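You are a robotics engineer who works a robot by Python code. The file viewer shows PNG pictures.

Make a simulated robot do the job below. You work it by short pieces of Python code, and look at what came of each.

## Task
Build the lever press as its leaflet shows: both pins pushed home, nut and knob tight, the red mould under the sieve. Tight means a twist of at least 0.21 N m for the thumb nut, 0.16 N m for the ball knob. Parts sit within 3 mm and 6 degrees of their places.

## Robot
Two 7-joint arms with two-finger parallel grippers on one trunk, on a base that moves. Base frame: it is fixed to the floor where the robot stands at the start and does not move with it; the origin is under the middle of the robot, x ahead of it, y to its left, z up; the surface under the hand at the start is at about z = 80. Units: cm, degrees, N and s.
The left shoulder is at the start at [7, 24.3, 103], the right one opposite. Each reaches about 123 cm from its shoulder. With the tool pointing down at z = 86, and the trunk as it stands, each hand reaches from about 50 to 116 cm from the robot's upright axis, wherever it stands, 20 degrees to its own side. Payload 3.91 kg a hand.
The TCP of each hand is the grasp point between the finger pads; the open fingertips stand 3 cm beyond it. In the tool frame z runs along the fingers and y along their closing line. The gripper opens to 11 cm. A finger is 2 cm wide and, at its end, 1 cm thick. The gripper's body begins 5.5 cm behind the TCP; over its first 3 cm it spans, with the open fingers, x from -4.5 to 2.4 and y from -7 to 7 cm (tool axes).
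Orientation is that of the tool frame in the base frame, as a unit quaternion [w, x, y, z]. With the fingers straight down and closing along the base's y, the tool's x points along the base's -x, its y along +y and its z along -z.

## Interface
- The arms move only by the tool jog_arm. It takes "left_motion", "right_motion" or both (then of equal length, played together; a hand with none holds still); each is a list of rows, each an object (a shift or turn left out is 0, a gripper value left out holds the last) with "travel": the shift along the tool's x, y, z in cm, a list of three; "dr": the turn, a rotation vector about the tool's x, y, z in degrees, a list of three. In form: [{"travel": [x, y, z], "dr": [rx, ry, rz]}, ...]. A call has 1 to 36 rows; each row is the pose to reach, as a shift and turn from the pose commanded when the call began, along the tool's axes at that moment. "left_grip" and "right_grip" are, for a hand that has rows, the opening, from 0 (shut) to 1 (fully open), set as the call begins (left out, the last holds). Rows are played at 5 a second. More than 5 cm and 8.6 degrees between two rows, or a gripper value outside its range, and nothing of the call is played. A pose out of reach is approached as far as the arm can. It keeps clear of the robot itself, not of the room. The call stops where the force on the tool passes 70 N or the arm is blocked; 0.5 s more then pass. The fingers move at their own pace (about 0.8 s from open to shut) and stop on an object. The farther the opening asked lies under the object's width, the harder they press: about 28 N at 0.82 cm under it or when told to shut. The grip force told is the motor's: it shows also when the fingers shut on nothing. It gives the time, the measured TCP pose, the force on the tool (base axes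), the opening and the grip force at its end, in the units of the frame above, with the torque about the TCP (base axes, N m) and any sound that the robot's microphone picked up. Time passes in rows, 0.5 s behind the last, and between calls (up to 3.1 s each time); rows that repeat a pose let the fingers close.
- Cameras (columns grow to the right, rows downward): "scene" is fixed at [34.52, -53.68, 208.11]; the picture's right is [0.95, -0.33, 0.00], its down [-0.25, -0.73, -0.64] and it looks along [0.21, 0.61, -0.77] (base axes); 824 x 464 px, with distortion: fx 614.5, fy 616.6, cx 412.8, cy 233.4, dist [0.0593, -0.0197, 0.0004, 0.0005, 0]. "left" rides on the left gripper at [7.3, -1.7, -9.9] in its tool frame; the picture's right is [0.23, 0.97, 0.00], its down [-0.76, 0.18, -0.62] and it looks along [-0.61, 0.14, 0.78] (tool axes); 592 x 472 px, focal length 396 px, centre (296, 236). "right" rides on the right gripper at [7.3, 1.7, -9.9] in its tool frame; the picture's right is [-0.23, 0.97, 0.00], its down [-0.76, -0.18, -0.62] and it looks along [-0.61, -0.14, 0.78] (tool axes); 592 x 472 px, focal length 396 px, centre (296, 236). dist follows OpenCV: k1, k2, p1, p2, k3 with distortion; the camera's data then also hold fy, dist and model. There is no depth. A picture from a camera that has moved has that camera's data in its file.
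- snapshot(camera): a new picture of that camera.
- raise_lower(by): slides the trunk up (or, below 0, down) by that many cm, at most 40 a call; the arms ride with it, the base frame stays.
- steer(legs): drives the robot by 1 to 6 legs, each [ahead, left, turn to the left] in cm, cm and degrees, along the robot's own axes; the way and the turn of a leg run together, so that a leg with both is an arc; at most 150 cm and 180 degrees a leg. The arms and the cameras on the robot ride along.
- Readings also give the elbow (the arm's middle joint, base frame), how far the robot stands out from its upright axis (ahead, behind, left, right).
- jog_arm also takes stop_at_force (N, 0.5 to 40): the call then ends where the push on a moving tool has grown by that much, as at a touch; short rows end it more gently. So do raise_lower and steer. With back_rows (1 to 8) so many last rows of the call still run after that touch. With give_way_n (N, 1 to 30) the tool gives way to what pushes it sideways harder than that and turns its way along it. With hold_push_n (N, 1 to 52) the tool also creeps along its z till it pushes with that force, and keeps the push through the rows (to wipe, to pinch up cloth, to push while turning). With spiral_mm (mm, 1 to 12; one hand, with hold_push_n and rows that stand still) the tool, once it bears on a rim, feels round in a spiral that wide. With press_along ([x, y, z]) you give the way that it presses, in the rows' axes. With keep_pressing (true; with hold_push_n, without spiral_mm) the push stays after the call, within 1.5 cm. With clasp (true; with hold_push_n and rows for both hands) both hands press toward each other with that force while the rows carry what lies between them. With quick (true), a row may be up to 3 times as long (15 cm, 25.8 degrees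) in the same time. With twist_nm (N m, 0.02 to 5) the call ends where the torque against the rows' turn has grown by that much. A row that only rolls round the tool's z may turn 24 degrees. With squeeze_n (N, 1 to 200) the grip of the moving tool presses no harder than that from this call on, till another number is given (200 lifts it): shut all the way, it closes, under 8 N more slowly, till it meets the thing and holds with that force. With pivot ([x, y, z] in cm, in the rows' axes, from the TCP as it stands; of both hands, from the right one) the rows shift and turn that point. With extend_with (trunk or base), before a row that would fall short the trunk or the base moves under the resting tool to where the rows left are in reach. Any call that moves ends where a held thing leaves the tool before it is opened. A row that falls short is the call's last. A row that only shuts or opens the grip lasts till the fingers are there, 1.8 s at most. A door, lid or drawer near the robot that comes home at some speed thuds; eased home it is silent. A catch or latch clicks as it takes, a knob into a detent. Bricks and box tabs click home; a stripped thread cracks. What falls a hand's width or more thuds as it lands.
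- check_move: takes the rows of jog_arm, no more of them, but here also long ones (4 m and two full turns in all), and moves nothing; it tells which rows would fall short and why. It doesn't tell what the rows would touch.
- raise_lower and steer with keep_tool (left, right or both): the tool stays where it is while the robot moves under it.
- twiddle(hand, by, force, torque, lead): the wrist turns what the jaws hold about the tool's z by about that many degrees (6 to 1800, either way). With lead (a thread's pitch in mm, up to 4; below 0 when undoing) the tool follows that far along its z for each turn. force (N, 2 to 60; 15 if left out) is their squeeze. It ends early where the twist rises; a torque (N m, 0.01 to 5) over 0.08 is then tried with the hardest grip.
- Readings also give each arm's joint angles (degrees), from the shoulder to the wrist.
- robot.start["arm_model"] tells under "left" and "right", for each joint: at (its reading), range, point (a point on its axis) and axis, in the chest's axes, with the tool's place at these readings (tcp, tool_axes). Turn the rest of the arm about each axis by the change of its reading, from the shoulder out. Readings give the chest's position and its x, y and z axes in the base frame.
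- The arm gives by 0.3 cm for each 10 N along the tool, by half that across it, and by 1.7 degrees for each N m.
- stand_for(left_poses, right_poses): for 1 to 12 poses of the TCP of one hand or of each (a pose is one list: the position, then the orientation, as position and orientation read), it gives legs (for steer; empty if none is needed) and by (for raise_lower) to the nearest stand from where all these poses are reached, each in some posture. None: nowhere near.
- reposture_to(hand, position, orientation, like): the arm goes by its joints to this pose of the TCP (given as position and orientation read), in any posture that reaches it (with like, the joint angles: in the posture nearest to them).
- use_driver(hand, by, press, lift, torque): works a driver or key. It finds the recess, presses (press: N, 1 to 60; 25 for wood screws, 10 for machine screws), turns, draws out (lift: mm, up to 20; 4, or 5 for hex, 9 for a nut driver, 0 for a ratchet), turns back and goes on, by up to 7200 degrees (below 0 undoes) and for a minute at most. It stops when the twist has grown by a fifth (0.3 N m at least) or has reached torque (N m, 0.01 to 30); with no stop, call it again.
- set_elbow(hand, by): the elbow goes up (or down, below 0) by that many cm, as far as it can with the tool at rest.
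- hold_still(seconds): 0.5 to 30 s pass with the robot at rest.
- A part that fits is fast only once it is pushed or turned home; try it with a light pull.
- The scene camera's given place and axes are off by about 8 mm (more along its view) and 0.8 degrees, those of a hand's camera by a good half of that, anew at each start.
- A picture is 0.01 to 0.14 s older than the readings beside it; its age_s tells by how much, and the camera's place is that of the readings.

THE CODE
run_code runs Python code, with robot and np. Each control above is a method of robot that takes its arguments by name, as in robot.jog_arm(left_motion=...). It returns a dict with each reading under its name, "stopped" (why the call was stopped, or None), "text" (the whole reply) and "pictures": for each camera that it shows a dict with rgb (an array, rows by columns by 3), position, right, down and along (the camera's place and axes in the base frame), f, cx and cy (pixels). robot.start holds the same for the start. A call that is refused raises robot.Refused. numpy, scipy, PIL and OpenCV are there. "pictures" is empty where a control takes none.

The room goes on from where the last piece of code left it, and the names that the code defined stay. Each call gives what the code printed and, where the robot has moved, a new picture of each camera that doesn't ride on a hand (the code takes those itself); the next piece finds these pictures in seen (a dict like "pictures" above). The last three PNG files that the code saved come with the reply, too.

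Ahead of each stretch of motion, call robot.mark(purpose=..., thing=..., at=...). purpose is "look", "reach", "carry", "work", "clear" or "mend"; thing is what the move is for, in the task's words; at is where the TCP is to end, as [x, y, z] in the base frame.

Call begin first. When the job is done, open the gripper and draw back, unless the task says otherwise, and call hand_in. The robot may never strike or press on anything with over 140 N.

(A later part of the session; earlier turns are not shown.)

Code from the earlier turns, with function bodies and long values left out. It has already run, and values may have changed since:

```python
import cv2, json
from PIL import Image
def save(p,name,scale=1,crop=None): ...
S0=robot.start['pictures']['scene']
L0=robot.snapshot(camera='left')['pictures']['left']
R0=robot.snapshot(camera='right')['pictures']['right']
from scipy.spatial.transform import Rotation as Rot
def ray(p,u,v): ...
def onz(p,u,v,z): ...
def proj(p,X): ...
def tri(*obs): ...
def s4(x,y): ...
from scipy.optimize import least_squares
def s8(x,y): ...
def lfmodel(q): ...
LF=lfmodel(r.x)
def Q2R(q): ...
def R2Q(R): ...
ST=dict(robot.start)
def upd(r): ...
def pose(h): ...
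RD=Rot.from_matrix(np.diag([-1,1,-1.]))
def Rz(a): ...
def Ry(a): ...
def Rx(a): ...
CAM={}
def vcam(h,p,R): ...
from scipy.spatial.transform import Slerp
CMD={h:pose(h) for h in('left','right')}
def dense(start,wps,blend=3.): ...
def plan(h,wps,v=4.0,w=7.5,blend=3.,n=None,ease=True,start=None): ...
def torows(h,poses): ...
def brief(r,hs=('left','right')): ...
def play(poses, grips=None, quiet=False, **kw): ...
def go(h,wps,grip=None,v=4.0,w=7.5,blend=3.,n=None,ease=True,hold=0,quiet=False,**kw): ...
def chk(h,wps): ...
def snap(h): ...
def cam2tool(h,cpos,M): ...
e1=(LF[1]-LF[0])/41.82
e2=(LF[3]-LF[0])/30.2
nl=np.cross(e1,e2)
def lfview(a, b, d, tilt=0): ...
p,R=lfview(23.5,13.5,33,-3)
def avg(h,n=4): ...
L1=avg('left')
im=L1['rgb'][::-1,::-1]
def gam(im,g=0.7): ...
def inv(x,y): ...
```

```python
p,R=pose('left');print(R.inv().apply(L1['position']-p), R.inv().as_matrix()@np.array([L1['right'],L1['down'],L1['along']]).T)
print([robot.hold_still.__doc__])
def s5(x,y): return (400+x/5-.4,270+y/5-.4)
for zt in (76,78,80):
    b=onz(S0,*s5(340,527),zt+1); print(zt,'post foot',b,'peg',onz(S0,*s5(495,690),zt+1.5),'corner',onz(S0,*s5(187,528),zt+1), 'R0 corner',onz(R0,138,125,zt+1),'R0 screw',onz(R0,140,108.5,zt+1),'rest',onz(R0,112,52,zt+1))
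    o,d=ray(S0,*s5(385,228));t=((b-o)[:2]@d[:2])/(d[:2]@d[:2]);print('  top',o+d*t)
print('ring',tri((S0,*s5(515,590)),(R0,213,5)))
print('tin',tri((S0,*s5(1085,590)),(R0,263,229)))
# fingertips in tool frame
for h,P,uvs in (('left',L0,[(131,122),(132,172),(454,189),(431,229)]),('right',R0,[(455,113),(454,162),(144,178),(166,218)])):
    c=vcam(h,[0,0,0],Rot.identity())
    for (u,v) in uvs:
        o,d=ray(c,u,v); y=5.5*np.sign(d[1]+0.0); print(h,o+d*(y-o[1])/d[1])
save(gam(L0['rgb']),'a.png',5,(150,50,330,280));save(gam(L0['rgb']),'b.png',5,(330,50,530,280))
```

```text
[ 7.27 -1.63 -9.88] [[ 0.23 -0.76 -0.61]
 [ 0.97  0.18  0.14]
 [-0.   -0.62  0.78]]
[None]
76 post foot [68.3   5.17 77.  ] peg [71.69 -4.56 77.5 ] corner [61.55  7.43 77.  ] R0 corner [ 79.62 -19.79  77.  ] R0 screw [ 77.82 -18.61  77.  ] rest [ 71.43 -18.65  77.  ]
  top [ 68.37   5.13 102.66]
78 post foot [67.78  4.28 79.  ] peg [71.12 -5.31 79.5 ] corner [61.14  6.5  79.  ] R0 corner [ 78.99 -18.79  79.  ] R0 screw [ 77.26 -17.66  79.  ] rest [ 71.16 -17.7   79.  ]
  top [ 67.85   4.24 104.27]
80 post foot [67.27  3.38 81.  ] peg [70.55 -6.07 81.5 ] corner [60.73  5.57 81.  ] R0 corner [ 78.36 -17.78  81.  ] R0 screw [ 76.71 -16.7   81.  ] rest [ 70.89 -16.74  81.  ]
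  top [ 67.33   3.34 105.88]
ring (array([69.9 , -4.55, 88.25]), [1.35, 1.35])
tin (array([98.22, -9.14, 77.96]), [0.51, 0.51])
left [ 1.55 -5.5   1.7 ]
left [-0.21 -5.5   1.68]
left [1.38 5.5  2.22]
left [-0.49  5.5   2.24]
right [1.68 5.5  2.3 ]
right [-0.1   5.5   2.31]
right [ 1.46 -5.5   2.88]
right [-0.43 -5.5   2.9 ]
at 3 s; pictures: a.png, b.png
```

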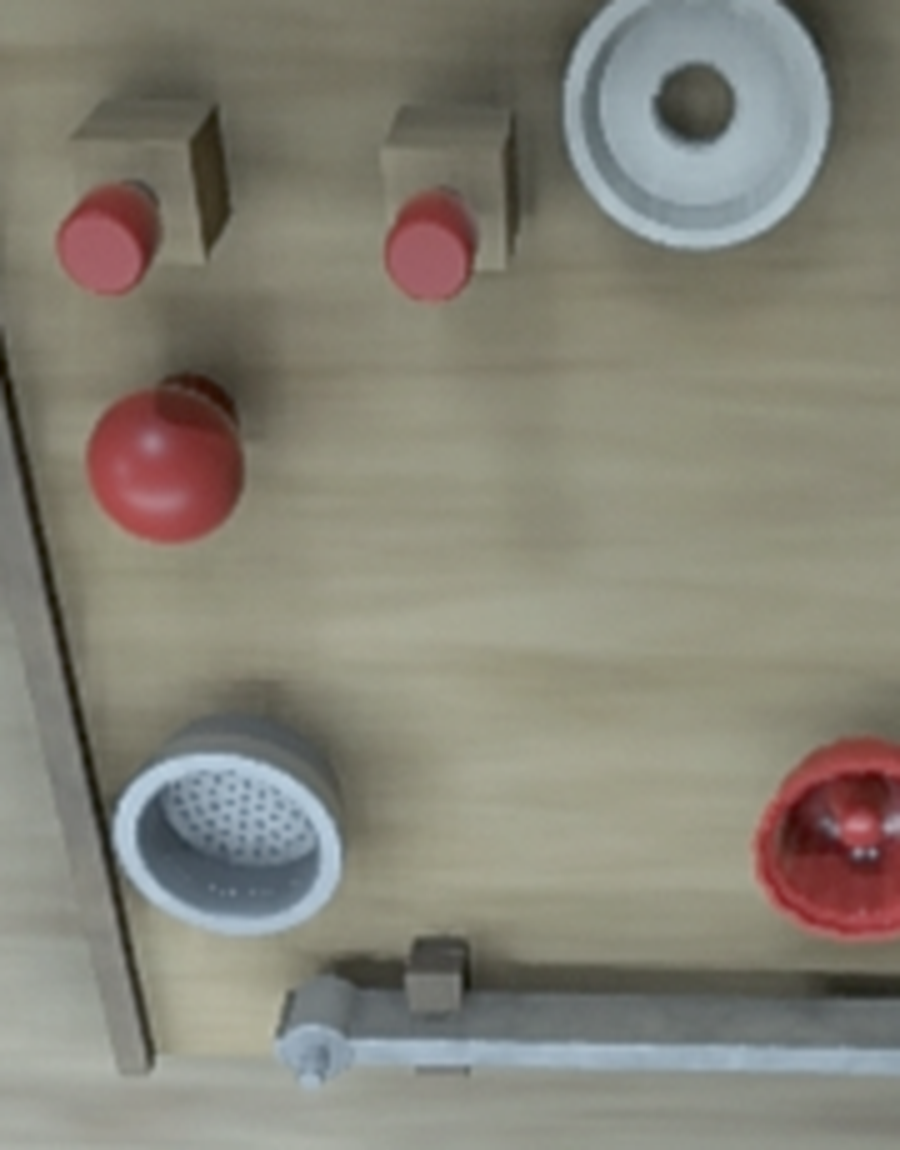

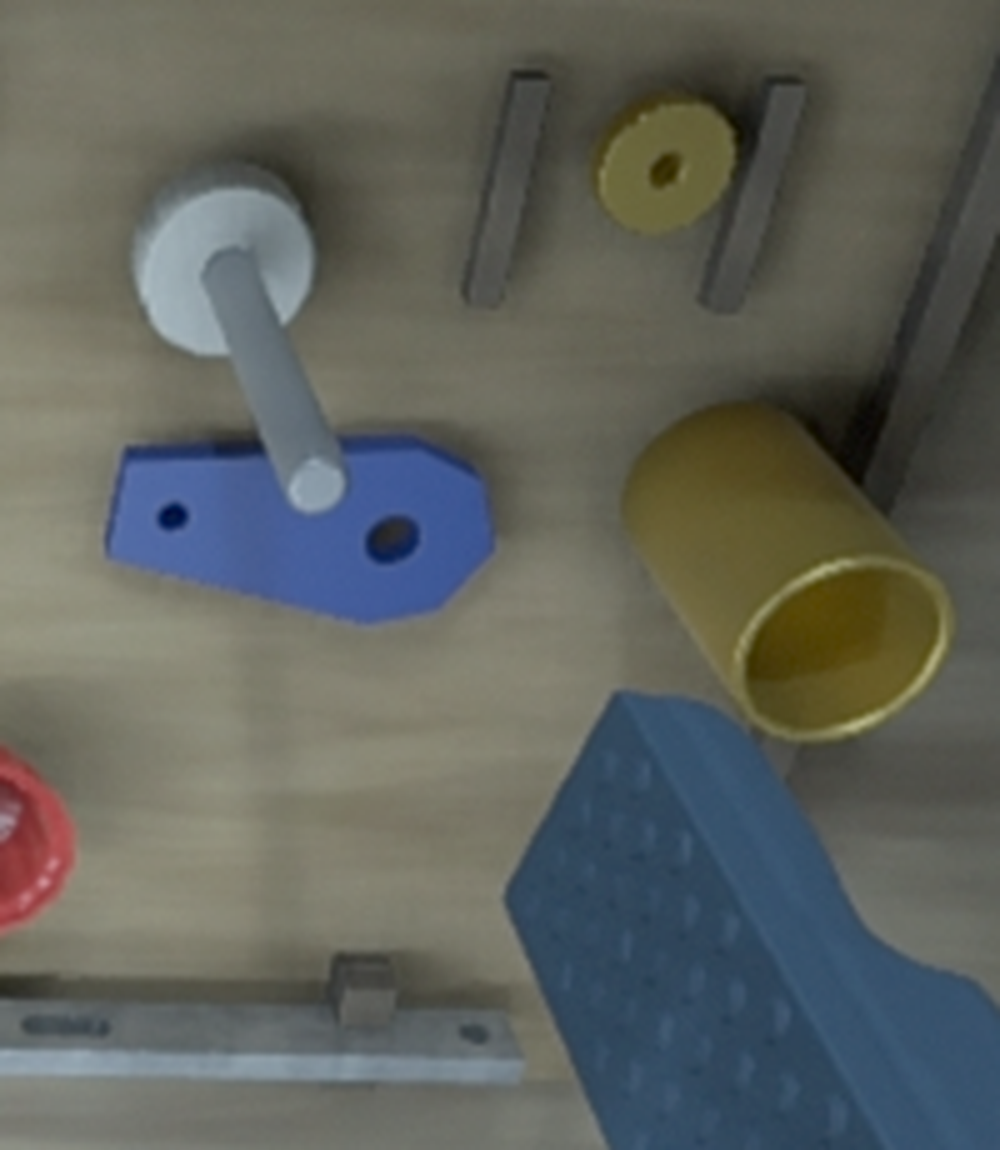

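```python
def ori(yaw,pitch=0,roll=0): return Rz(yaw)*Ry(pitch)*Rx(roll)*RD
def both(wl,wr,gl=None,gr=None,v=4.,w=7.5,blend=3.,**kw):
    n=max(len(plan('left',wl,v,w,blend)),len(plan('right',wr,v,w,blend)))
    a=plan('left',wl,v,w,blend,n=n);b=plan('right',wr,v,w,blend,n=n)
    while a:
        r=play({'left':a[:36],'right':b[:36]},{'left':gl,'right':gr},quiet=len(a)>36,**kw);a=a[36:];b=b[36:]
        if r.get('stopped'): print(r['stopped']);break
    return r
pl,Rl=np.array([58,62,106.]),ori(0,-6)
pr,Rr=np.array([59,-12,113.]),ori(35,-12)
c=vcam('right',pr,Rr);print(proj(c,[[68,4,104],[68,4,79],[70,-5,88],[70,-5,79],[73,-19,101],[73,-19,79]]))
c=vcam('left',pl,Rl);print(proj(c,[[70,78,82],[54,50,80],[60,78,86],[52,72,79],[76,41,80]]))
chk('right',[(pr,Rr),(np.array([57,-27,104.]),ori(68,-42))])
chk('left',[(pl,Rl)])
```

```text
[[443.1  258.14]
 [381.54  83.94]
 [308.45 119.71]
 [303.08  72.93]
 [121.27 201.61]
 [170.29  53.31]]
[[ 428.48  178.64]
 [ 145.38 -111.44]
 [ 499.21  106.58]
 [ 456.31  -56.13]
 [  61.83  140.43]]
right hand would fall short: row 2 (row 2: joint 7 at its end (1 is at the shoulder); short by 3.4 cm and 8.0 degrees; another posture of the arm reaches the last pose; with extend_with the robot looks for a place from which the rows are in reach)
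every row is in reach
at 3 s; pictures: scene
```

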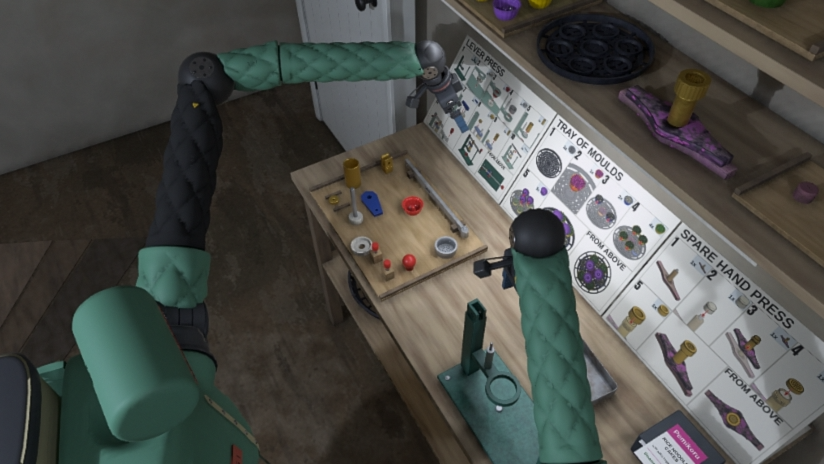

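```python
AM=robot.start['arm_model']
def fk(h,q,allp=False):
    m=AM[h];R=np.eye(3);t=np.zeros(3);pts=[]
    for i in range(7):
        a=np.array(m['axis'][i]);a=a/np.linalg.norm(a);p=np.array(m['point'][i])
        pts.append(R@p+t)
        Ri=Rot.from_rotvec(a*np.radians(q[i]-m['at'][i])).as_matrix()
        t=R@(p-Ri@p)+t;R=R@Ri
    C=np.array(ST['chest axes']).T;c=np.array(ST['chest position'])
    P=C@(R@np.array(m['tcp'])+t)+c;M=C@R@np.array(m['tool_axes']).T
    if allp: return P,Rot.from_matrix(M),np.array(pts)@C.T+c
    return P,Rot.from_matrix(M)
print(fk('left',ST['left_joint angles'])[0],pose('left')[0],(fk('left',ST['left_joint angles'])[1]*RD.inv()).as_euler('ZYX',degrees=True))
def ik(h,p,R,q0=None,wq=0.002):
    q0=np.array(ST[h+'_joint angles'] if q0 is None else q0,float);rg=np.array(AM[h]['range'])
    def f(q):
        P,Q=fk(h,q);return np.r_[P-p,np.degrees((Q*R.inv()).as_rotvec())*.5,wq*(q-q0)]
    r=least_squares(f,np.clip(q0,rg[:,0]+1e-3,rg[:,1]-1e-3),bounds=(rg[:,0],rg[:,1]))
    return r.x,np.linalg.norm(r.fun[:6])
for yaw,pit,pos in((68,-42,(57,-27,104)),(55,-42,(54,-24,104)),(45,-42,(52,-22,104)),(80,-42,(62,-30,104))):
    print(yaw,ik('right',np.array(pos,float),ori(yaw,pit)))
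    chk('right',[(pr,Rr),(np.array(pos,float),ori(yaw,pit))])
# camera on top variants
for yaw,pos in((68,(57,-27,97)),(75,(60,-30,97))):
    R=Rz(yaw)*Ry(-88)*Rz(180)*RD
    print(ik('right',np.array(pos,float),R))
```

```text
[ 83.23  66.09 107.2 ] [ 83.97  66.43 106.09] [ -2.94 -24.77   6.34]
68 (array([  44.67,   34.83,   -0.29,  132.85,  -85.5 ,  115.  , -172.  ]), np.float64(4.057721102366083))
right hand would fall short: row 2 (row 2: joint 7 at its end (1 is at the shoulder); short by 3.4 cm and 8.0 degrees; another posture of the arm reaches the last pose; with extend_with the robot looks for a place from which the rows are in reach)
55 (array([  79.74,   75.71,  -56.11,  139.09,  -80.63,   65.95, -169.35]), np.float64(0.0014825637103333838))
every row is in reach
45 (array([  81.76,   73.56,  -56.25,  143.97,  -89.45,   69.31, -151.61]), np.float64(0.0013167925745455403))
every row is in reach
80 (array([  47.71,   35.23,   -2.23,  125.53,  -77.98,  115.  , -172.  ]), np.float64(10.357732003942003))
right hand would fall short: row 2 (row 2: joint 6, 7 at its end (1 is at the shoulder); short by 7.6 cm and 20.0 degrees; another posture of the arm reaches the last pose; with extend_with the robot looks for a place from which the rows are in reach)
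(array([ 72.73,  87.66, -79.71, 133.99,   0.8 ,  21.64, -97.48]), np.float64(0.0024826342835241144))
(array([ 71.92,  85.55, -77.82, 126.06,  -2.32,  34.49, -94.17]), np.float64(0.0016837264098084218))
at 3 s; pictures: scene
```

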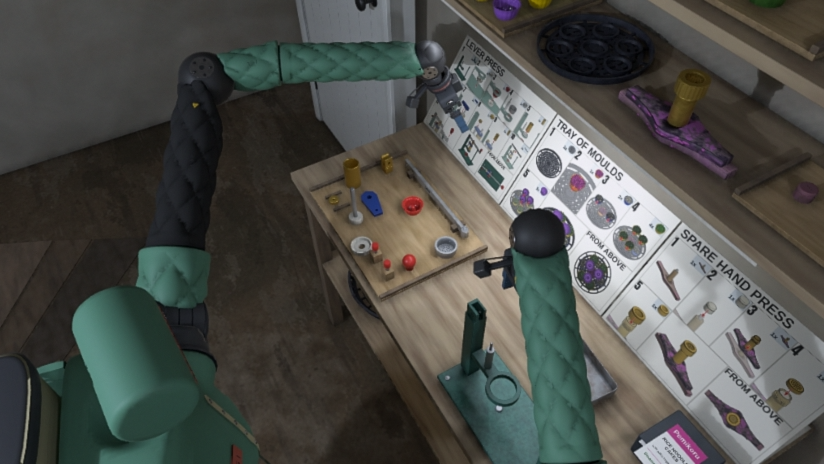

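```python
def viewpose(h,cpos,tgt,roll,uv=(296,140)):
    d=np.array(tgt,float)-cpos;d/=np.linalg.norm(d)
    dc=np.array([(uv[0]-296)/395.5,(uv[1]-236)/395.5,1]);dc/=np.linalg.norm(dc)
    up=np.array([0,0,1.])
    Rr,_=Rot.align_vectors([d,up],[dc,[0,1,0]],weights=[1e4,1])
    M=(Rot.from_rotvec(d*np.radians(roll))*Rr).as_matrix()
    return cam2tool(h,cpos,M)
for cpos in((57,-38,106),(61,-40,108)):
  for roll in(-90,-60,-45,-30,0,30,45,60,90):
    p,R=viewpose('right',np.array(cpos,float),(70,-3,91),roll)
    q,e=ik('right',p,R);print(cpos,roll,p,(R*RD.inv()).as_euler('ZYX',degrees=True),q.round(),round(e,2))
```

```text
(57, -38, 106) -90 [ 58.36 -26.44 101.39] [141.07  21.26 -68.71] [ 151.   56. -147.  144. -164.   32. -172.] 14.99
(57, -38, 106) -60 [ 58.86 -26.07 102.68] [131.34  -4.33 -57.63] [ 147.   65. -147.  142. -161.   24. -172.] 9.97
(57, -38, 106) -45 [ 59.34 -26.02 103.21] [124.38 -16.17 -50.2 ] [ 150.   63. -147.  143. -142.   26. -172.] 10.18
(57, -38, 106) -30 [ 59.92 -26.06 103.63] [115.23 -26.89 -40.63] [ 152.   61. -147.  141. -125.   27. -172.] 10.58
(57, -38, 106) 0 [ 61.25 -26.39 104.  ] [ 87.27 -41.82 -11.95] [  50.   33.   -5.  131.  -86.  115. -172.] 11.2
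(57, -38, 106) 30 [ 62.5  -26.99 103.68] [ 50.46 -41.44  25.53] [  44.   30.    1.  120.  -80.  115. -172.] 0.86
(57, -38, 106) 45 [ 62.99 -27.34 103.29] [ 34.99 -35.09  41.34] [  43.   38.   -5.  118.  -72.  105. -164.] 0.0
(57, -38, 106) 60 [ 63.34 -27.7  102.77] [ 23.1  -26.    53.61] [  40.   36.   -2.  116.  -69.  104. -152.] 0.0
(57, -38, 106) 90 [ 63.53 -28.31 101.5 ] [ 7.38 -3.24 70.23] [  35.   32.    4.  115.  -65.  100. -127.] 0.0
(61, -40, 108) -90 [ 60.96 -28.53 102.97] [148.59  21.93 -66.49] [ 151.   58. -147.  138. -164.   18. -172.] 17.7
(61, -40, 108) -60 [ 61.42 -28.07 104.23] [137.91  -3.29 -55.71] [ 146.   65. -147.  135. -164.    9. -172.] 12.34
(61, -40, 108) -45 [ 61.89 -27.94 104.76] [130.6  -14.91 -48.36] [ 147.   63. -147.  137. -149.   16. -172.] 13.45
(61, -40, 108) -30 [ 62.48 -27.89 105.17] [121.18 -25.36 -38.92] [ 150.   60. -147.  138. -130.   22. -172.] 14.31
(61, -40, 108) 0 [ 63.85 -28.06 105.53] [ 93.41 -39.75 -11.1 ] [  53.   34.   -7.  126.  -80.  115. -172.] 14.2
(61, -40, 108) 30 [ 65.16 -28.52 105.22] [ 57.76 -39.38  24.61] [  49.   33.   -4.  115.  -74.  115. -172.] 3.5
(61, -40, 108) 45 [ 65.68 -28.83 104.83] [ 42.52 -33.3   39.87] [  48.   41.  -11.  111.  -67.  107. -170.] 0.0
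(61, -40, 108) 60 [ 66.06 -29.15 104.32] [ 30.54 -24.5   51.88] [  47.   40.   -9.  109.  -63.  106. -158.] 0.0
(61, -40, 108) 90 [ 66.31 -29.79 103.07] [14.18 -2.23 68.31] [  41.   38.   -5.  108.  -58.  101. -132.] 0.0
at 3 s; pictures: none, as the robot has not moved
```

```python
pr,Rr=np.array([60,-8,113.]),ori(15,-8,8)
c=vcam('right',pr,Rr);print(proj(c,[[68,4,104],[68,4,79],[70,-5,88],[70,-5,79],[73,-19,101],[73,-19,79]]))
PARK=viewpose('right',np.array([55.,-39,106]),(70,-3,91),60)
chk('right',[(pr,Rr),PARK])
pl,Rl=np.array([56,61,107.]),ori(0,-2)
robot.mark(purpose='reach',thing='mould dish on the tray; right hand clears the press',at=[56,61,107])
both([(pl,Rl)],[(pr,Rr)])
L2=avg('left');R2=avg('right')
save(gam(L2['rgb']),'l.png',2.5,(0,0,592,380));save(gam(R2['rgb']),'r.png',2.5,(0,0,592,380))
```

```text
[[446.24 211.  ]
 [348.74  64.54]
 [278.69 124.07]
 [267.75  83.88]
 [108.12 259.12]
 [141.56 113.03]]
every row is in reach
left p [ 55.72  61.02 107.13] ypr [-0.12 -2.18  0.23] F [0.1, -0.3, -0.4] M [-0.03, 0.0, -0.02] open 10.98 gf 0.1 J [9.4, 99.8, 10.6, 112.3, 105.7, -102.4, 24.2]
right p [ 59.78  -8.15 113.13] ypr [15.15 -8.02  7.98] F [0.7, 0.0, 0.7] M [-0.01, -0.01, -0.01] open 10.99 gf 0.1 J [104.9, 41.9, -71.6, 118.8, -70.2, 97.9, -114.0]
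left joints allow a turn about the tool's z of: [190.0, -170.0]
right joints allow a turn about the tool's z of: [320.0, -60.0]
at 7 s; pictures: scene, l.png, r.png
```

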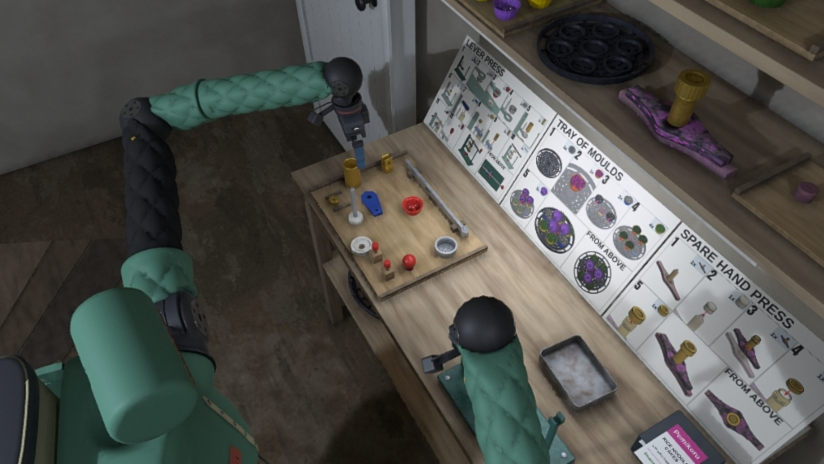

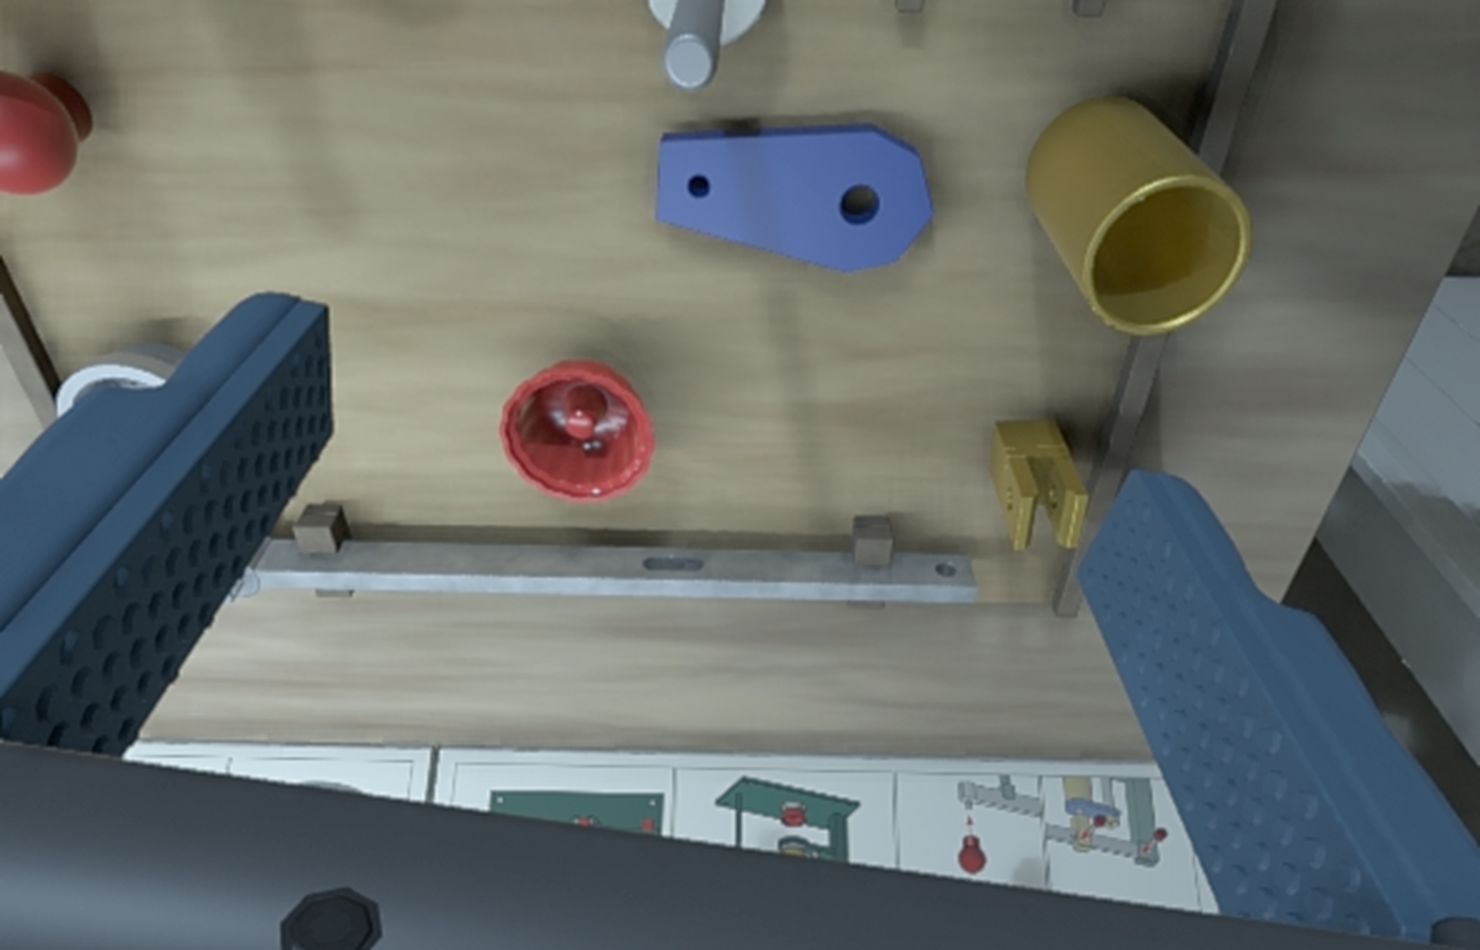

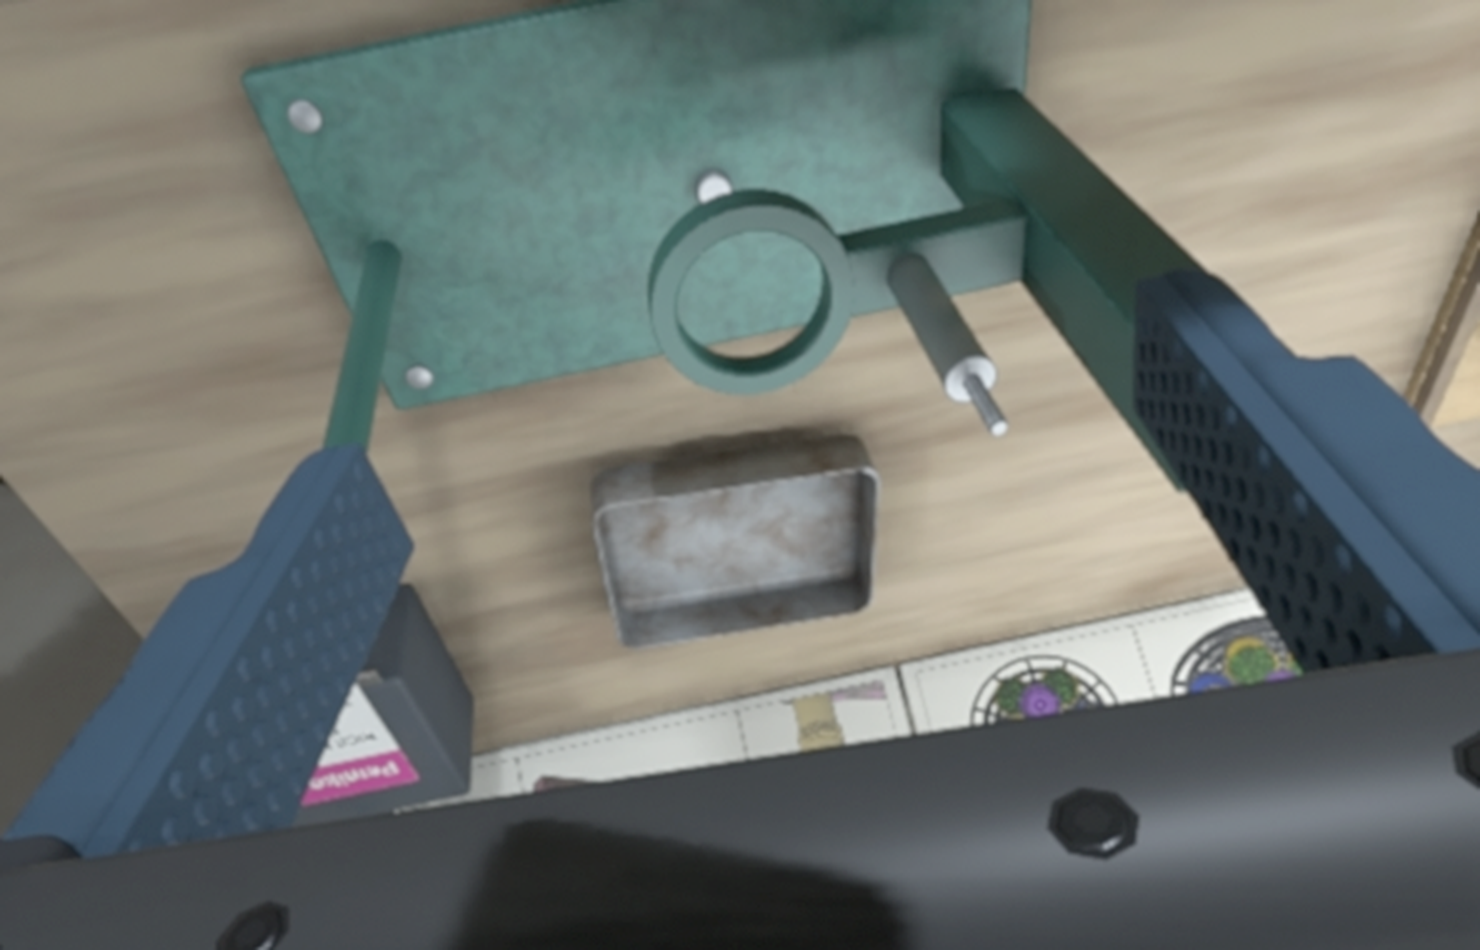

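```python
from PIL import ImageDraw
PIC=dict(S0=S0,L0=L0,L1=L1,L2=L2,R0=R0,R2=R2)
def tiles(items,name,half=16,sc=10,cols=4,g=0.7,marks=None):
    # items: (picname,u,v); tick labels in true pixel coords
    W=2*half*sc;rows=(len(items)+cols-1)//cols
    out=Image.new('RGB',(cols*(W+4),rows*(W+4)),'white')
    for k,it in enumerate(items):
        n,u,v=it[:3];P=PIC[n] if isinstance(n,str) else n
        u0=int(round(u))-half;v0=int(round(v))-half
        im=Image.fromarray(P['rgb']).crop((u0,v0,u0+2*half,v0+2*half))
        a=np.array(im).astype(float);lo,hi=np.percentile(a,0.5),np.percentile(a,99.8)
        a=(np.clip((a-lo)/(hi-lo+1e-6),0,1)**g*255).astype(np.uint8)
        im=Image.fromarray(a).resize((W,W),Image.BICUBIC);d=ImageDraw.Draw(im)
        st=5 if half<=20 else 10
        for x in range(u0,u0+2*half):
            if x%st==0:
                X=(x-u0+.5)*sc;d.line([X,0,X,6],fill='yellow');d.text((X-8,7),str(x),fill='yellow')
                for y in range(v0,v0+2*half):
                    if y%st==0: Y=(y-v0+.5)*sc;d.point([(X,Y),(X+1,Y),(X,Y+1),(X-1,Y),(X,Y-1)],fill='cyan')
        for y in range(v0,v0+2*half):
            if y%st==0: Y=(y-v0+.5)*sc;d.line([0,Y,6,Y],fill='yellow');d.text((8,Y-5),str(y),fill='yellow')
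        X=(u-u0+.5)*sc;Y=(v-v0+.5)*sc;d.ellipse([X-3,Y-3,X+3,Y+3],outline='magenta')
        d.text((W-60,W-14),(n if isinstance(n,str) else '')+' #%d'%k,fill='white')
        out.paste(im,((k%cols)*(W+4),(k//cols)*(W+4)))
    out.save(name)
tiles([('L2',131,122),('L2',132.5,172),('L2',453,188),('L2',431,229),('R2',455,113),('R2',454,162),('R2',144,178),('R2',165,218)],'a.png')
def match(a,b,tol=5):
    A,B=PIC[a],PIC[b];s=cv2.SIFT_create(contrastThreshold=0.005);out=[]
    def prep(P):
        g=cv2.cvtColor(P['rgb'],cv2.COLOR_RGB2GRAY);return cv2.resize(cv2.createCLAHE(2.,(4,4)).apply(g),None,fx=2,fy=2,interpolation=cv2.INTER_CUBIC)
    ka,da=s.detectAndCompute(prep(A),None);kb,db=s.detectAndCompute(prep(B),None)
    for m,n in cv2.BFMatcher().knnMatch(da,db,k=2):
        if m.distance<.75*n.distance:
            ua=(np.array(ka[m.queryIdx].pt)-.25-.5)/2;ub=(np.array(kb[m.trainIdx].pt)-.25-.5)/2
            X,e=tri((A,*ua),(B,*ub))
            if 70<X[2]<105 and np.linalg.norm(proj(A,X)-ua)<tol and np.linalg.norm(ua-ub)>3: out.append((ua,ub,X))
    return out
for a,b in(('L0','L2'),('R0','R2'),('L1','L2')):
    m=match(a,b);print(a,b,len(m));print(np.array([x[2] for x in m])[:25])
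```

```text
L0 L2 160
[[114.24  31.28  70.28]
 [ 91.46  39.51  80.8 ]
 [ 99.42  41.1   76.97]
 [ 90.48  44.17  82.1 ]
 [ 89.94  44.29  81.2 ]
 [ 88.07  45.07  81.04]
 [ 65.26  44.22  82.12]
 [ 87.25  46.98  81.24]
 [ 88.59  47.65  81.08]
 [ 88.59  47.65  81.08]
 [ 78.53  48.54  91.52]
 [ 75.47  49.63  95.62]
 [ 93.98  52.    84.54]
 [ 92.35  51.87  81.97]
 [ 87.01  51.25  80.93]
 [ 93.7   53.2   84.08]
 [ 86.42  51.74  80.78]
 [ 89.1   52.77  87.39]
 [ 73.68  50.08  81.95]
 [ 85.32  52.59  82.23]
 [ 68.27  49.76  82.09]
 [ 86.62  53.17  80.23]
 [ 71.91  50.69  84.2 ]
 [ 70.54  51.36  98.1 ]
 [ 61.29  48.79  81.71]]
R0 R2 121
[[ 80.22 -34.58  79.39]
 [ 81.27 -29.48  79.62]
 [ 68.82 -20.52  80.17]
 [ 76.05 -25.35  79.48]
 [ 68.92 -19.78  81.12]
 [ 87.12 -30.05  79.52]
 [ 86.67 -28.45  79.73]
 [ 70.05 -16.93  80.9 ]
 [ 89.67 -23.55  89.85]
 [ 71.34 -16.03  80.85]
 [ 69.89 -13.43  80.84]
 [ 95.89 -24.4   87.48]
 [ 74.14 -15.35  80.87]
 [ 73.84 -15.26  80.7 ]
 [ 72.96 -14.66  80.87]
 [ 69.6  -12.24  80.9 ]
 [ 71.1  -12.96  80.84]
 [ 75.14 -14.82  80.87]
 [ 75.95 -15.16  80.84]
 [ 74.73 -14.59  80.68]
 [ 79.36 -16.46  82.27]
 [ 94.85 -22.06  87.6 ]
 [ 71.51 -12.8   80.79]
 [ 77.63 -15.73  80.82]
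 [ 88.45 -20.22  81.9 ]]
L1 L2 11
[[ 97.86  58.17  79.78]
 [103.11  65.51  74.58]
 [ 95.61  69.79  81.29]
 [ 99.52  82.87  74.63]
 [ 98.29  85.22  78.31]
 [ 98.38  84.93  79.51]
 [ 88.77  80.73  85.13]
 [ 88.31  80.97  84.25]
 [ 88.31  80.97  84.25]
 [ 88.63  81.28  85.19]
 [ 87.35  87.09  84.7 ]]
at 7 s; pictures: a.png
```

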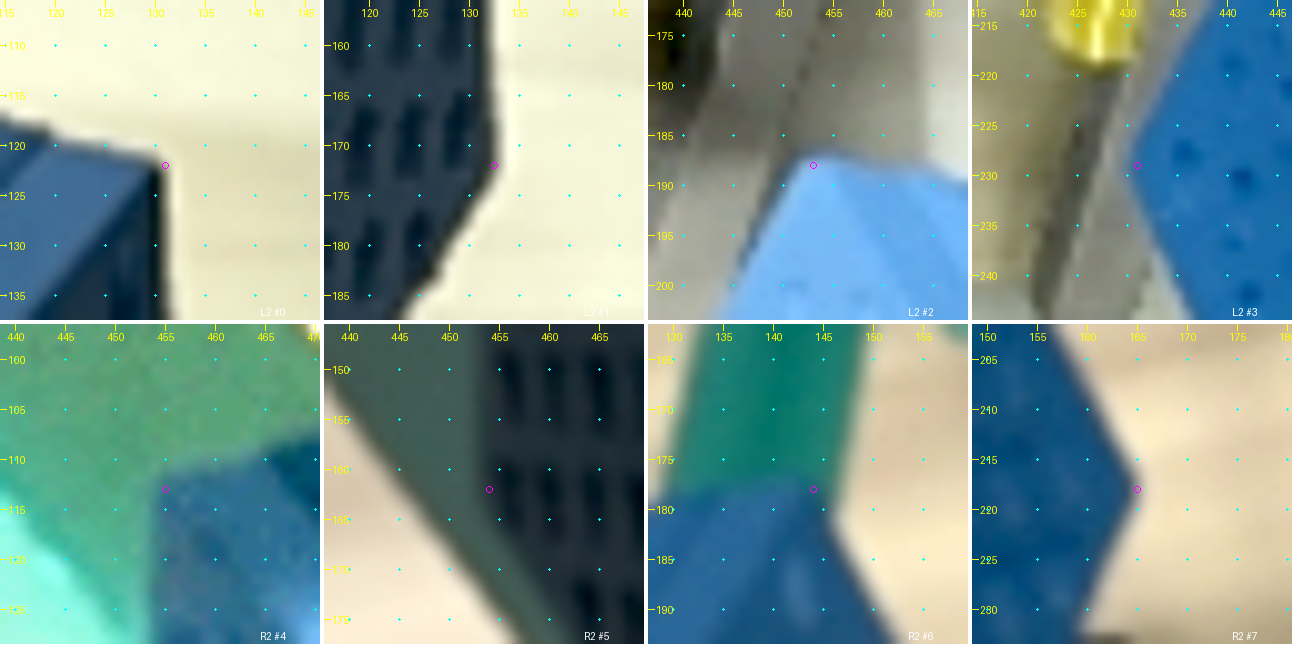

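```python
CAM['left']['t']=np.array([7.31,-1.68,-9.89]);CAM['right']['t']=np.array([7.31,1.68,-9.89])
for h in CAM:
    U,_,Vt=np.linalg.svd(CAM[h]['M']);CAM[h]['M']=U@Vt
DEL=dict(left=np.zeros(6),right=np.zeros(6),scene=np.zeros(6))
def who(n): return dict(L='left',R='right',S='scene')[n[0]]
def toolof(P,h):
    M=np.array([P['right'],P['down'],P['along']]).T
    R=Rot.from_matrix(M@CAM[h]['M'].T);return np.array(P['position'])-R.apply(CAM[h]['t']),R
def corr(P,h,D=None):
    d=(D or DEL)[h];M=np.array([P['right'],P['down'],P['along']]).T
    Q=dict(P);Q['position']=np.array(P['position'])+M@d[:3]
    M2=M@Rot.from_rotvec(np.radians(d[3:])).as_matrix()
    Q['right'],Q['down'],Q['along']=M2.T;return Q
def C(n): return corr(PIC[n],who(n))
def tcam(h,D=None): return corr(vcam(h,[0,0,0],Rot.identity()),h,D)
FING=[('left',10.98,+1,-1,131.0,121.5),('left',10.98,-1,-1,132.7,172.5),('left',10.98,1,1,451.5,186.7),('left',10.98,-1,1,429.7,229.5),
      ('right',10.99,1,1,454,111.7),('right',10.99,-1,1,452.5,162.5),('right',10.99,1,-1,143.5,176.7),('right',10.99,-1,-1,165.3,218)]
def ff(x):
    D=dict(left=x[:6],right=x[6:12]);r=[]
    for h,o,sx,sy,u,v in FING: r+=list(proj(tcam(h,D),[sx*x[12],sy*(o/2+x[14]),x[13]])-[u,v])
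    return np.r_[np.array(r)/.4,x[:3]/.3,x[3:6]/.3,x[6:9]/.3,x[9:12]/.3,x[14]/.05]
r=least_squares(ff,np.r_[np.zeros(12),1,3,0]);print(r.x,r.fun[:16]*.4)
```

```text
[ 0.09  0.14  0.49  0.1  -0.27  0.47 -0.    0.52  0.03 -0.12  0.12 -0.2
  0.95  2.49  0.03] [ 0.   -0.39  0.07  0.35  0.44  0.63 -0.55 -0.6  -0.17 -0.01  0.2  -0.
 -0.09  0.18  0.08 -0.14]
at 7 s; pictures: none, as the robot has not moved
```

```python
MATCH={}
def addmatch(a,b,tol=6):
    m=match(a,b,tol);MATCH[(a,b)]=(np.array([x[0] for x in m]),np.array([x[1] for x in m]));print(a,b,len(m))
def rays(P,uv):
    uv=np.asarray(uv,float).reshape(-1,2)
    if P.get('dist') is not None:
        K=np.array([[P['f'],0,P['cx']],[0,P.get('fy',P['f']),P['cy']],[0,0,1]])
        xy=cv2.undistortPoints(uv[:,None,:],K,np.array(P['dist'],float))[:,0]
    else: xy=(uv-[P['cx'],P['cy']])/P['f']
    d=P['along']+xy[:,:1]*P['right']+xy[:,1:]*P['down'];return d/np.linalg.norm(d,axis=1,keepdims=True)
def tri2(A,ua,B,ub):
    da,db=rays(A,ua),rays(B,ub);w=B['position']-A['position']
    c=(da*db).sum(1);a=da@w;b=db@w
    s=(a-c*b)/(1-c*c);t=(c*a-b)/(1-c*c)
    Xa=A['position']+da*s[:,None];Xb=B['position']+db*t[:,None]
    n=np.cross(da,db);n/=np.linalg.norm(n,axis=1,keepdims=True)
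    e=((Xa-Xb)*n).sum(1)/np.sqrt((s/A['f'])**2+(t/B['f'])**2)
    return (Xa+Xb)/2,e,s
addmatch('L0','L2');addmatch('R0','R2')
DEL['left']=r.x[:6];DEL['right']=r.x[6:12]
import matplotlib;matplotlib.use('Agg');import matplotlib.pyplot as plt
fig,ax=plt.subplots(2,2,figsize=(14,10))
for i,(k,(ua,ub)) in enumerate(MATCH.items()):
    X,e,s=tri2(C(k[0]),ua,C(k[1]),ub);ok=abs(e-np.median(e))<1.5
    print(k,np.median(e),ok.sum())
    ax[i,0].scatter(X[ok,0],X[ok,2],c=e[ok]);ax[i,1].scatter(X[ok,1],X[ok,2],c=e[ok]);ax[i,0].set_ylim(77,92);ax[i,1].set_ylim(77,92)
plt.savefig('a.png',dpi=80)
```

```text
L0 L2 160
R0 R2 122
Traceback (most recent call last):
  File "code14", line 22, in <module>
    import matplotlib;matplotlib.use('Agg');import matplotlib.pyplot as plt
    ^^^^^^^^^^^^^^^^^
ModuleNotFoundError: No module named 'matplotlib'
at 7 s; pictures: none, as the robot has not moved
```

```python
def ortho(P,z,x0,x1,y0,y1,res=0.08):
    xs=np.arange(x0,x1,res);ys=np.arange(y0,y1,res)
    G=np.stack(np.meshgrid(xs,ys,indexing='ij'),-1);G=np.concatenate([G,np.full(G.shape[:2]+(1,),z)],-1)
    uv=proj(P,G).astype(np.float32)
    im=cv2.remap(P['rgb'],uv[...,0],uv[...,1],cv2.INTER_CUBIC)
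    ok=(uv[...,0]>2)&(uv[...,0]<P['rgb'].shape[1]-3)&(uv[...,1]>2)&(uv[...,1]<P['rgb'].shape[0]-3)
    return im,ok
def planematch(a,b,z,box,res=0.08,hp=16,sr=12,step=16,thr=.85,inside=None):
    A,B=C(a),C(b);ia,oa=ortho(A,z,*box,res);ib,ob=ortho(B,z,*box,res)
    def g(im):
        x=np.log(cv2.cvtColor(im,cv2.COLOR_RGB2GRAY).astype(np.float32)+5);return cv2.GaussianBlur(x,(0,0),1.2)-cv2.GaussianBlur(x,(0,0),6)
    ga,gb=g(ia),g(ib);UA=[];UB=[];m=hp+sr
    for i in range(m,ga.shape[0]-m,step):
        for j in range(m,ga.shape[1]-m,step):
            X=np.array([box[0]+i*res,box[2]+j*res,z])
            if inside and not inside(X): continue
            if not(oa[i-hp-6:i+hp+7,j-hp-6:j+hp+7].all() and ob[i-m:i+m+1,j-m:j+m+1].all()): continue
            T=ga[i-hp:i+hp+1,j-hp:j+hp+1]
            if T.std()>0.04 or T.std()<0.002: continue
            c=cv2.matchTemplate(gb[i-m:i+m+1,j-m:j+m+1],T,cv2.TM_CCOEFF_NORMED)
            k,l=np.unravel_index(c.argmax(),c.shape)
            if c[k,l]<thr or min(k,l)==0 or max(k,l)==2*sr: continue
            H=np.array([[c[k+1,l]+c[k-1,l]-2*c[k,l],(c[k+1,l+1]+c[k-1,l-1]-c[k+1,l-1]-c[k-1,l+1])/4],[0,c[k,l+1]+c[k,l-1]-2*c[k,l]]]);H[1,0]=H[0,1]
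            if np.linalg.eigvalsh(-H)[0]<0.008: continue
            d=-np.linalg.solve(H,[(c[k+1,l]-c[k-1,l])/2,(c[k,l+1]-c[k,l-1])/2])
            if abs(d).max()>1: continue
            UA.append(proj(A,X));UB.append(proj(B,X+[(k-sr+d[0])*res,(l-sr+d[1])*res,0]))
    return np.array(UA).reshape(-1,2),np.array(UB).reshape(-1,2)
for k,(ua,ub) in MATCH.items():
    X,e,s=tri2(C(k[0]),ua,C(k[1]),ub);ok=abs(e-np.median(e))<1.5
    print(k,np.median(e),np.histogram(X[ok,2],np.arange(78,84,.25))[0])
ua,ub=planematch('L0','L2',81,(48,84,34,76),thr=.8);X,e,s=tri2(C('L0'),ua,C('L2'),ub);print(np.c_[X,e])
ua,ub=planematch('R0','R2',80.8,(58,84,-22,6),thr=.8);X,e,s=tri2(C('R0'),ua,C('R2'),ub);print(np.c_[X,e])
```

```text
('L0', 'L2') 0.1184313317541818 [ 2  0  0  1  0  3  1  2  5  5  5  1 10 10  5  2  0  3 11  5 10 13  6]
('R0', 'R2') 0.32571829715766554 [ 0  0  0  0  0  1  0  9 22 28  5  0  4 21  3  3  5  1  1  0  1  1  0]
[[56.32 72.74 82.02  0.72]
 [57.78 70.55 81.46  0.49]
 [57.67 71.68 81.71  0.38]
 [58.52 71.19 82.64  0.14]
 [60.37 46.48 81.3   0.31]
 [60.4  47.76 81.21  0.16]
 [60.37 49.03 81.28  0.23]
 [60.36 54.11 81.33  0.36]
 [60.44 55.42 81.11  0.17]
 [60.5  56.73 80.96 -0.02]
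 [60.43 71.96 81.2   0.51]
 [60.37 73.12 81.38  0.72]
 [61.69 42.66 81.13 -0.1 ]
 [61.67 43.94 81.2   0.1 ]
 [61.61 45.21 81.39  0.46]
 [61.59 46.48 81.45  0.56]
 [61.61 47.75 81.39  0.41]
 [61.64 49.03 81.31  0.29]
 [61.68 51.58 81.19  0.14]
 [61.66 52.85 81.25  0.22]
 [61.66 54.12 81.26  0.28]
 [61.7  55.41 81.16  0.19]
 [61.73 56.71 81.06  0.01]
 [61.7  70.69 81.21  0.43]
 [62.93 45.21 81.27  0.24]
 [62.85 46.48 81.46  0.48]
 [62.89 47.75 81.36  0.37]
 [62.93 49.03 81.25  0.23]
 [62.95 50.31 81.22  0.2 ]
 [62.95 51.58 81.22  0.24]
 [62.93 56.67 81.26  0.28]
 [62.82 57.87 81.53  0.54]
 [62.79 59.11 81.62  0.68]
 [62.92 69.36 81.32  0.47]
 [63.03 70.75 81.09  0.4 ]
 [64.16 42.68 81.3  -0.  ]
 [64.18 43.94 81.27  0.06]
 [64.22 45.21 81.21  0.17]
 [64.15 46.49 81.38  0.36]
 [64.18 47.76 81.31  0.28]
 [64.24 49.04 81.17  0.13]
 [64.17 51.57 81.33  0.28]
 [64.16 52.84 81.35  0.27]
 [64.16 54.11 81.36  0.3 ]
 [64.13 62.98 81.41  0.37]
 [64.1  64.22 81.48  0.39]
 [64.08 65.47 81.52  0.35]
 [64.13 66.77 81.44  0.5 ]
 [65.44 42.67 81.28  0.  ]
 [65.45 52.85 81.3   0.19]
 [65.7  56.77 80.79 -0.19]
 [65.54 57.96 81.17  0.32]
 [65.35 59.13 81.57  0.71]
 [65.24 60.35 81.74  0.6 ]
 [65.55 61.8  81.13  0.26]
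 [65.46 63.01 81.32  0.41]
 [65.48 64.3  81.28  0.35]
 [65.42 65.52 81.39  0.43]
 [65.35 66.72 81.55  0.61]
 [65.56 70.74 81.12  0.27]
 [66.3  55.24 82.11  0.79]
 [66.84 64.36 81.11  0.19]
 [66.67 65.5  81.44  0.49]
 [66.54 66.66 81.69  0.67]
 [66.55 70.45 81.69  0.71]
 [68.03 50.31 81.25  0.21]
 [68.08 64.34 81.18  0.28]
 [67.85 65.44 81.59  0.53]
 [67.81 66.68 81.66  0.54]
 [67.97 68.08 81.37  0.38]
 [67.76 69.16 81.74  0.58]
 [67.68 70.35 81.89  0.67]
 [69.3  50.31 81.26  0.2 ]
 [69.06 65.41 81.68  0.49]
 [69.01 66.65 81.74  0.41]
 [69.12 67.99 81.55  0.34]
 [69.2  69.31 81.44  0.37]
 [69.12 70.51 81.57  0.48]
 [70.52 50.3  81.35  0.28]
 [69.32 52.61 83.28  1.39]
 [70.52 63.01 81.35  0.31]
 [70.33 65.44 81.61  0.19]
 [70.21 66.63 81.78  0.13]
 [71.82 50.31 81.29  0.18]
 [71.78 51.57 81.34  0.21]
 [71.73 64.24 81.46  0.4 ]
 [71.54 65.39 81.75  0.59]
 [72.25 67.09 80.71  0.34]
 [71.92 68.16 81.2   0.49]
 [73.1  50.31 81.29  0.29]
 [72.13 52.68 82.72  0.98]
 [72.93 53.83 83.29  1.03]]
[[ 69.15 -19.49  81.27   0.18]
 [ 69.15 -18.18  81.39   0.  ]
 [ 70.4  -14.39  81.36   0.26]
 [ 70.4  -13.13  81.33   0.31]
 [ 70.4  -11.87  81.33   0.29]
 [ 71.67 -14.4   81.34   0.19]
 [ 71.67 -13.13  81.34   0.2 ]
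 [ 71.66 -11.86  81.36   0.24]
 [ 72.94 -14.41  81.31   0.18]
 [ 72.94 -13.14  81.33   0.16]
 [ 72.93 -11.87  81.36   0.21]
 [ 72.94 -10.62  81.32   0.12]
 [ 74.18 -15.64  81.38   0.25]
 [ 74.2  -14.4   81.32   0.23]
 [ 74.2  -13.14  81.34   0.21]
 [ 74.19 -11.86  81.36   0.25]
 [ 74.19 -10.6   81.35   0.29]
 [ 74.18  -9.33  81.37   0.29]
 [ 75.44 -15.63  81.42   0.12]
 [ 75.45 -14.39  81.34   0.27]
 [ 75.45 -13.13  81.35   0.25]
 [ 75.45 -11.86  81.35   0.27]
 [ 75.46 -10.6   81.34   0.24]
 [ 75.46  -9.34  81.34   0.22]
 [ 75.45  -8.07  81.33   0.39]
 [ 76.72 -14.39  81.33   0.3 ]
 [ 76.72 -13.14  81.32   0.29]
 [ 76.72 -11.87  81.31   0.36]
 [ 76.73 -10.62  81.27   0.41]
 [ 76.71  -9.33  81.32   0.5 ]
 [ 76.69  -8.05  81.35   0.71]
 [ 77.98 -14.39  81.32   0.41]
 [ 77.99 -13.13  81.33   0.24]
 [ 77.99 -11.87  81.32   0.28]
 [ 80.91 -17.46  80.29  -0.2 ]
 [ 80.89 -16.13  80.26   0.37]
 [ 80.93 -12.29  80.13   0.48]]
at 7 s; pictures: none, as the robot has not moved
```

```python
from scipy.ndimage import map_coordinates,gaussian_filter
def circ(c,r,th,R=None):
    X=np.stack([r*np.cos(th),r*np.sin(th),0*th],-1)
    if R is not None: X=R.apply(X)
    return np.array(c)+X
def edges(P,fn,ts,w=3.,minc=2.):
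    # fn(t)->3D points ; returns edge px, normals, strengths
    uv=proj(P,fn(ts));t=proj(P,fn(ts+1e-3))-uv;t/=np.linalg.norm(t,axis=1,keepdims=True);n=np.c_[t[:,1],-t[:,0]]
    s=np.arange(-w-1,w+1.01,.25);G=uv[:,None]+n[:,None]*s[None,:,None]
    im=P['rgb'].astype(float)
    prof=np.stack([map_coordinates(im[...,k],[G[...,1],G[...,0]],order=3,mode='nearest') for k in range(3)],-1)
    prof=gaussian_filter(prof,(0.7,1.5,0),mode='nearest')
    g=np.linalg.norm(np.gradient(prof,axis=1),axis=2)*4
    gw=g*np.exp(-.5*(s/(w*1.2))**2);gw[:,:3]=0;gw[:,-3:]=0
    k=gw.argmax(1);I=np.arange(len(ts))
    for _ in range(4):
        k=np.clip(k,2,len(s)-3);k=np.where(g[I,k+1]>g[I,k],k+1,np.where(g[I,k-1]>g[I,k],k-1,k))
    k=np.clip(k,1,len(s)-2)
    a,b,c=g[I,k-1],g[I,k],g[I,k+1];d=np.clip(.5*(a-c)/(a-2*b+c-1e-9),-1,1)
    off=s[k]+d*.25
    ok=(b>minc)&(abs(off)<w+.3)&(uv[:,0]>2)&(uv[:,0]<im.shape[1]-3)&(uv[:,1]>2)&(uv[:,1]<im.shape[0]-3)
    return (uv+n*off[:,None])[ok],n[ok],ts[ok]
def fitcirc(views,c,r,free='xyzr',ws=(4,2,1.5),R=None,show=None,verbose=True):
    # views: list of picture or (picture,(a0,a1)) arcs in degrees
    V=[v if isinstance(v,tuple) else (v,(0,360)) for v in views];V=[(C(p) if isinstance(p,str) else p,a) for p,a in V]
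    x=np.r_[c,r].astype(float);idx=['xyzr'.index(k) for k in free]
    for w in ws:
        E=[edges(P,lambda t:circ(x[:3],x[3],t,R),np.radians(np.linspace(a[0],a[1],max(12,int((a[1]-a[0])/4)),endpoint=False)),w) for P,a in V]
        def f(y):
            z=x.copy();z[idx]=y
            return np.concatenate([((proj(P,circ(z[:3],z[3],t,R))-e)*n).sum(1) for (P,a),(e,n,t) in zip(V,E)])
        s=least_squares(f,x[idx],loss='cauchy',f_scale=.4);x[idx]=s.x
    if verbose: print(show or '','circle',np.round(x,3).tolist(),'med res',round(float(np.median(abs(s.fun))),2),len(s.fun))
    return x
def overlay(P,curves,name,crop=None,sc=4,g=.7):
    if isinstance(P,str): P=C(P)
    if crop is None:
        uv=np.concatenate([proj(P,c).reshape(-1,2) for c in curves]);crop=(int(uv[:,0].min()-20),int(uv[:,1].min()-20),int(uv[:,0].max()+20),int(uv[:,1].max()+20))
    im=Image.fromarray(gam(P['rgb'],g)).crop(crop);im=im.resize((int(im.width*sc),int(im.height*sc)),Image.BICUBIC);d=ImageDraw.Draw(im)
    for c in curves:
        uv=(proj(P,c).reshape(-1,2)-crop[:2]+.5)*sc
        for u,v in uv: d.ellipse([u-1,v-1,u+1,v+1],fill='yellow')
    if name: im.save(name)
    return im
TH=np.radians(np.arange(0,360,10.))
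def cc(x): return circ(x[:3],x[3],TH)
def p25(x,y): return (x/2.5-.3,y/2.5-.3)
def p2(x,y): return (x/2-.25,y/2-.25)
print('ring far pt',tri((C('R2'),*p25(749,393)),(C('R0'),*p2(445,115))))
print('peg',onz(C('R2'),*p25(714,188),82.0))
for z in(89,90,91,92,93):print(z,onz(C('R2'),*p25(750,297),z))
print('rest',onz(C('R2'),*p25(381,256),81.3),'post',onz(C('R2'),*p25(944,100),81.3),onz(C('R2'),*p25(1018,89),81.3),onz(C('R2'),*p25(941,175),81.3))
print('base',onz(C('R2'),*p25(243,77),81.3),onz(C('R2'),*p25(398,409),81.3),onz(C('R2'),*p25(1024,281),81.3))
d=onz(C('L0'),*p2(579,143),82.8);DISH=fitcirc(['L0'],d,2.6,'xyr',show='dish')
m,_=tri((C('L0'),*p2(646,440)),(C('L2'),*p25(578,437)));MOULD=fitcirc([('L0',(-90,90)),('L2',(-90,90)),('L0',(90,110)),('L0',(250,270))],m,2.5,show='mould')
m,_=tri((C('L0'),*p2(997,358)),(C('L2'),*p25(1166,255)));CYL=fitcirc(['L0','L2'],m,2.1,show='cyl')
SIEVE=fitcirc(['L0'],onz(C('L0'),*p2(391,436),84),2.7,'xyr',show='sieve')
print('plunger top',tri((C('L0'),*p2(786,292)),(C('L2'),*p25(690,61))))
print('plate holes',tri((C('L0'),*p2(816.5,315.5)),(C('L2'),*p25(859,204))),tri((C('L0'),*p2(729,306)),(C('L2'),*p25(698.5,186))))
print('lever end',tri((C('L0'),*p2(868,533)),(C('L2'),*p25(976,602))))
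overlay('L0',[cc(DISH),cc(MOULD),cc(CYL),cc(SIEVE)],'a.png',sc=3.5)
```

```text
ring far pt (array([71.86, -3.73, 92.36]), [0.23, 0.23])
peg [68.47 -3.48 82.  ]
89 [69.67 -3.1  89.  ]
90 [69.14 -3.31 90.  ]
91 [68.61 -3.51 91.  ]
92 [68.07 -3.72 92.  ]
93 [67.54 -3.93 93.  ]
rest [ 71.44 -17.34  81.3 ] post [65.24  6.07 81.3 ] [64.8   9.19 81.3 ] [68.3   6.58 81.3 ]
base [ 64.51 -20.84  81.3 ] [ 78.99 -18.    81.3 ] [73.38 11.79 81.3 ]
dish circle [52.377, 49.49, 82.8, 2.8] med res 0.06 90
mould circle [69.761, 57.586, 83.484, 2.756] med res 0.23 108
cyl circle [56.632, 73.569, 88.885, 2.026] med res 0.18 177
sieve circle [72.564, 41.292, 84.0, 2.661] med res 0.32 85
plunger top (array([53.58, 59.47, 93.27]), [0.03, 0.03])
plate holes (array([59.16, 65.88, 82.2 ]), [0.02, 0.02]) (array([59.75, 60.43, 82.21]), [0.04, 0.04])
lever end (array([73.48, 75.25, 84.51]), [0.02, 0.02])
at 7 s; pictures: a.png
```

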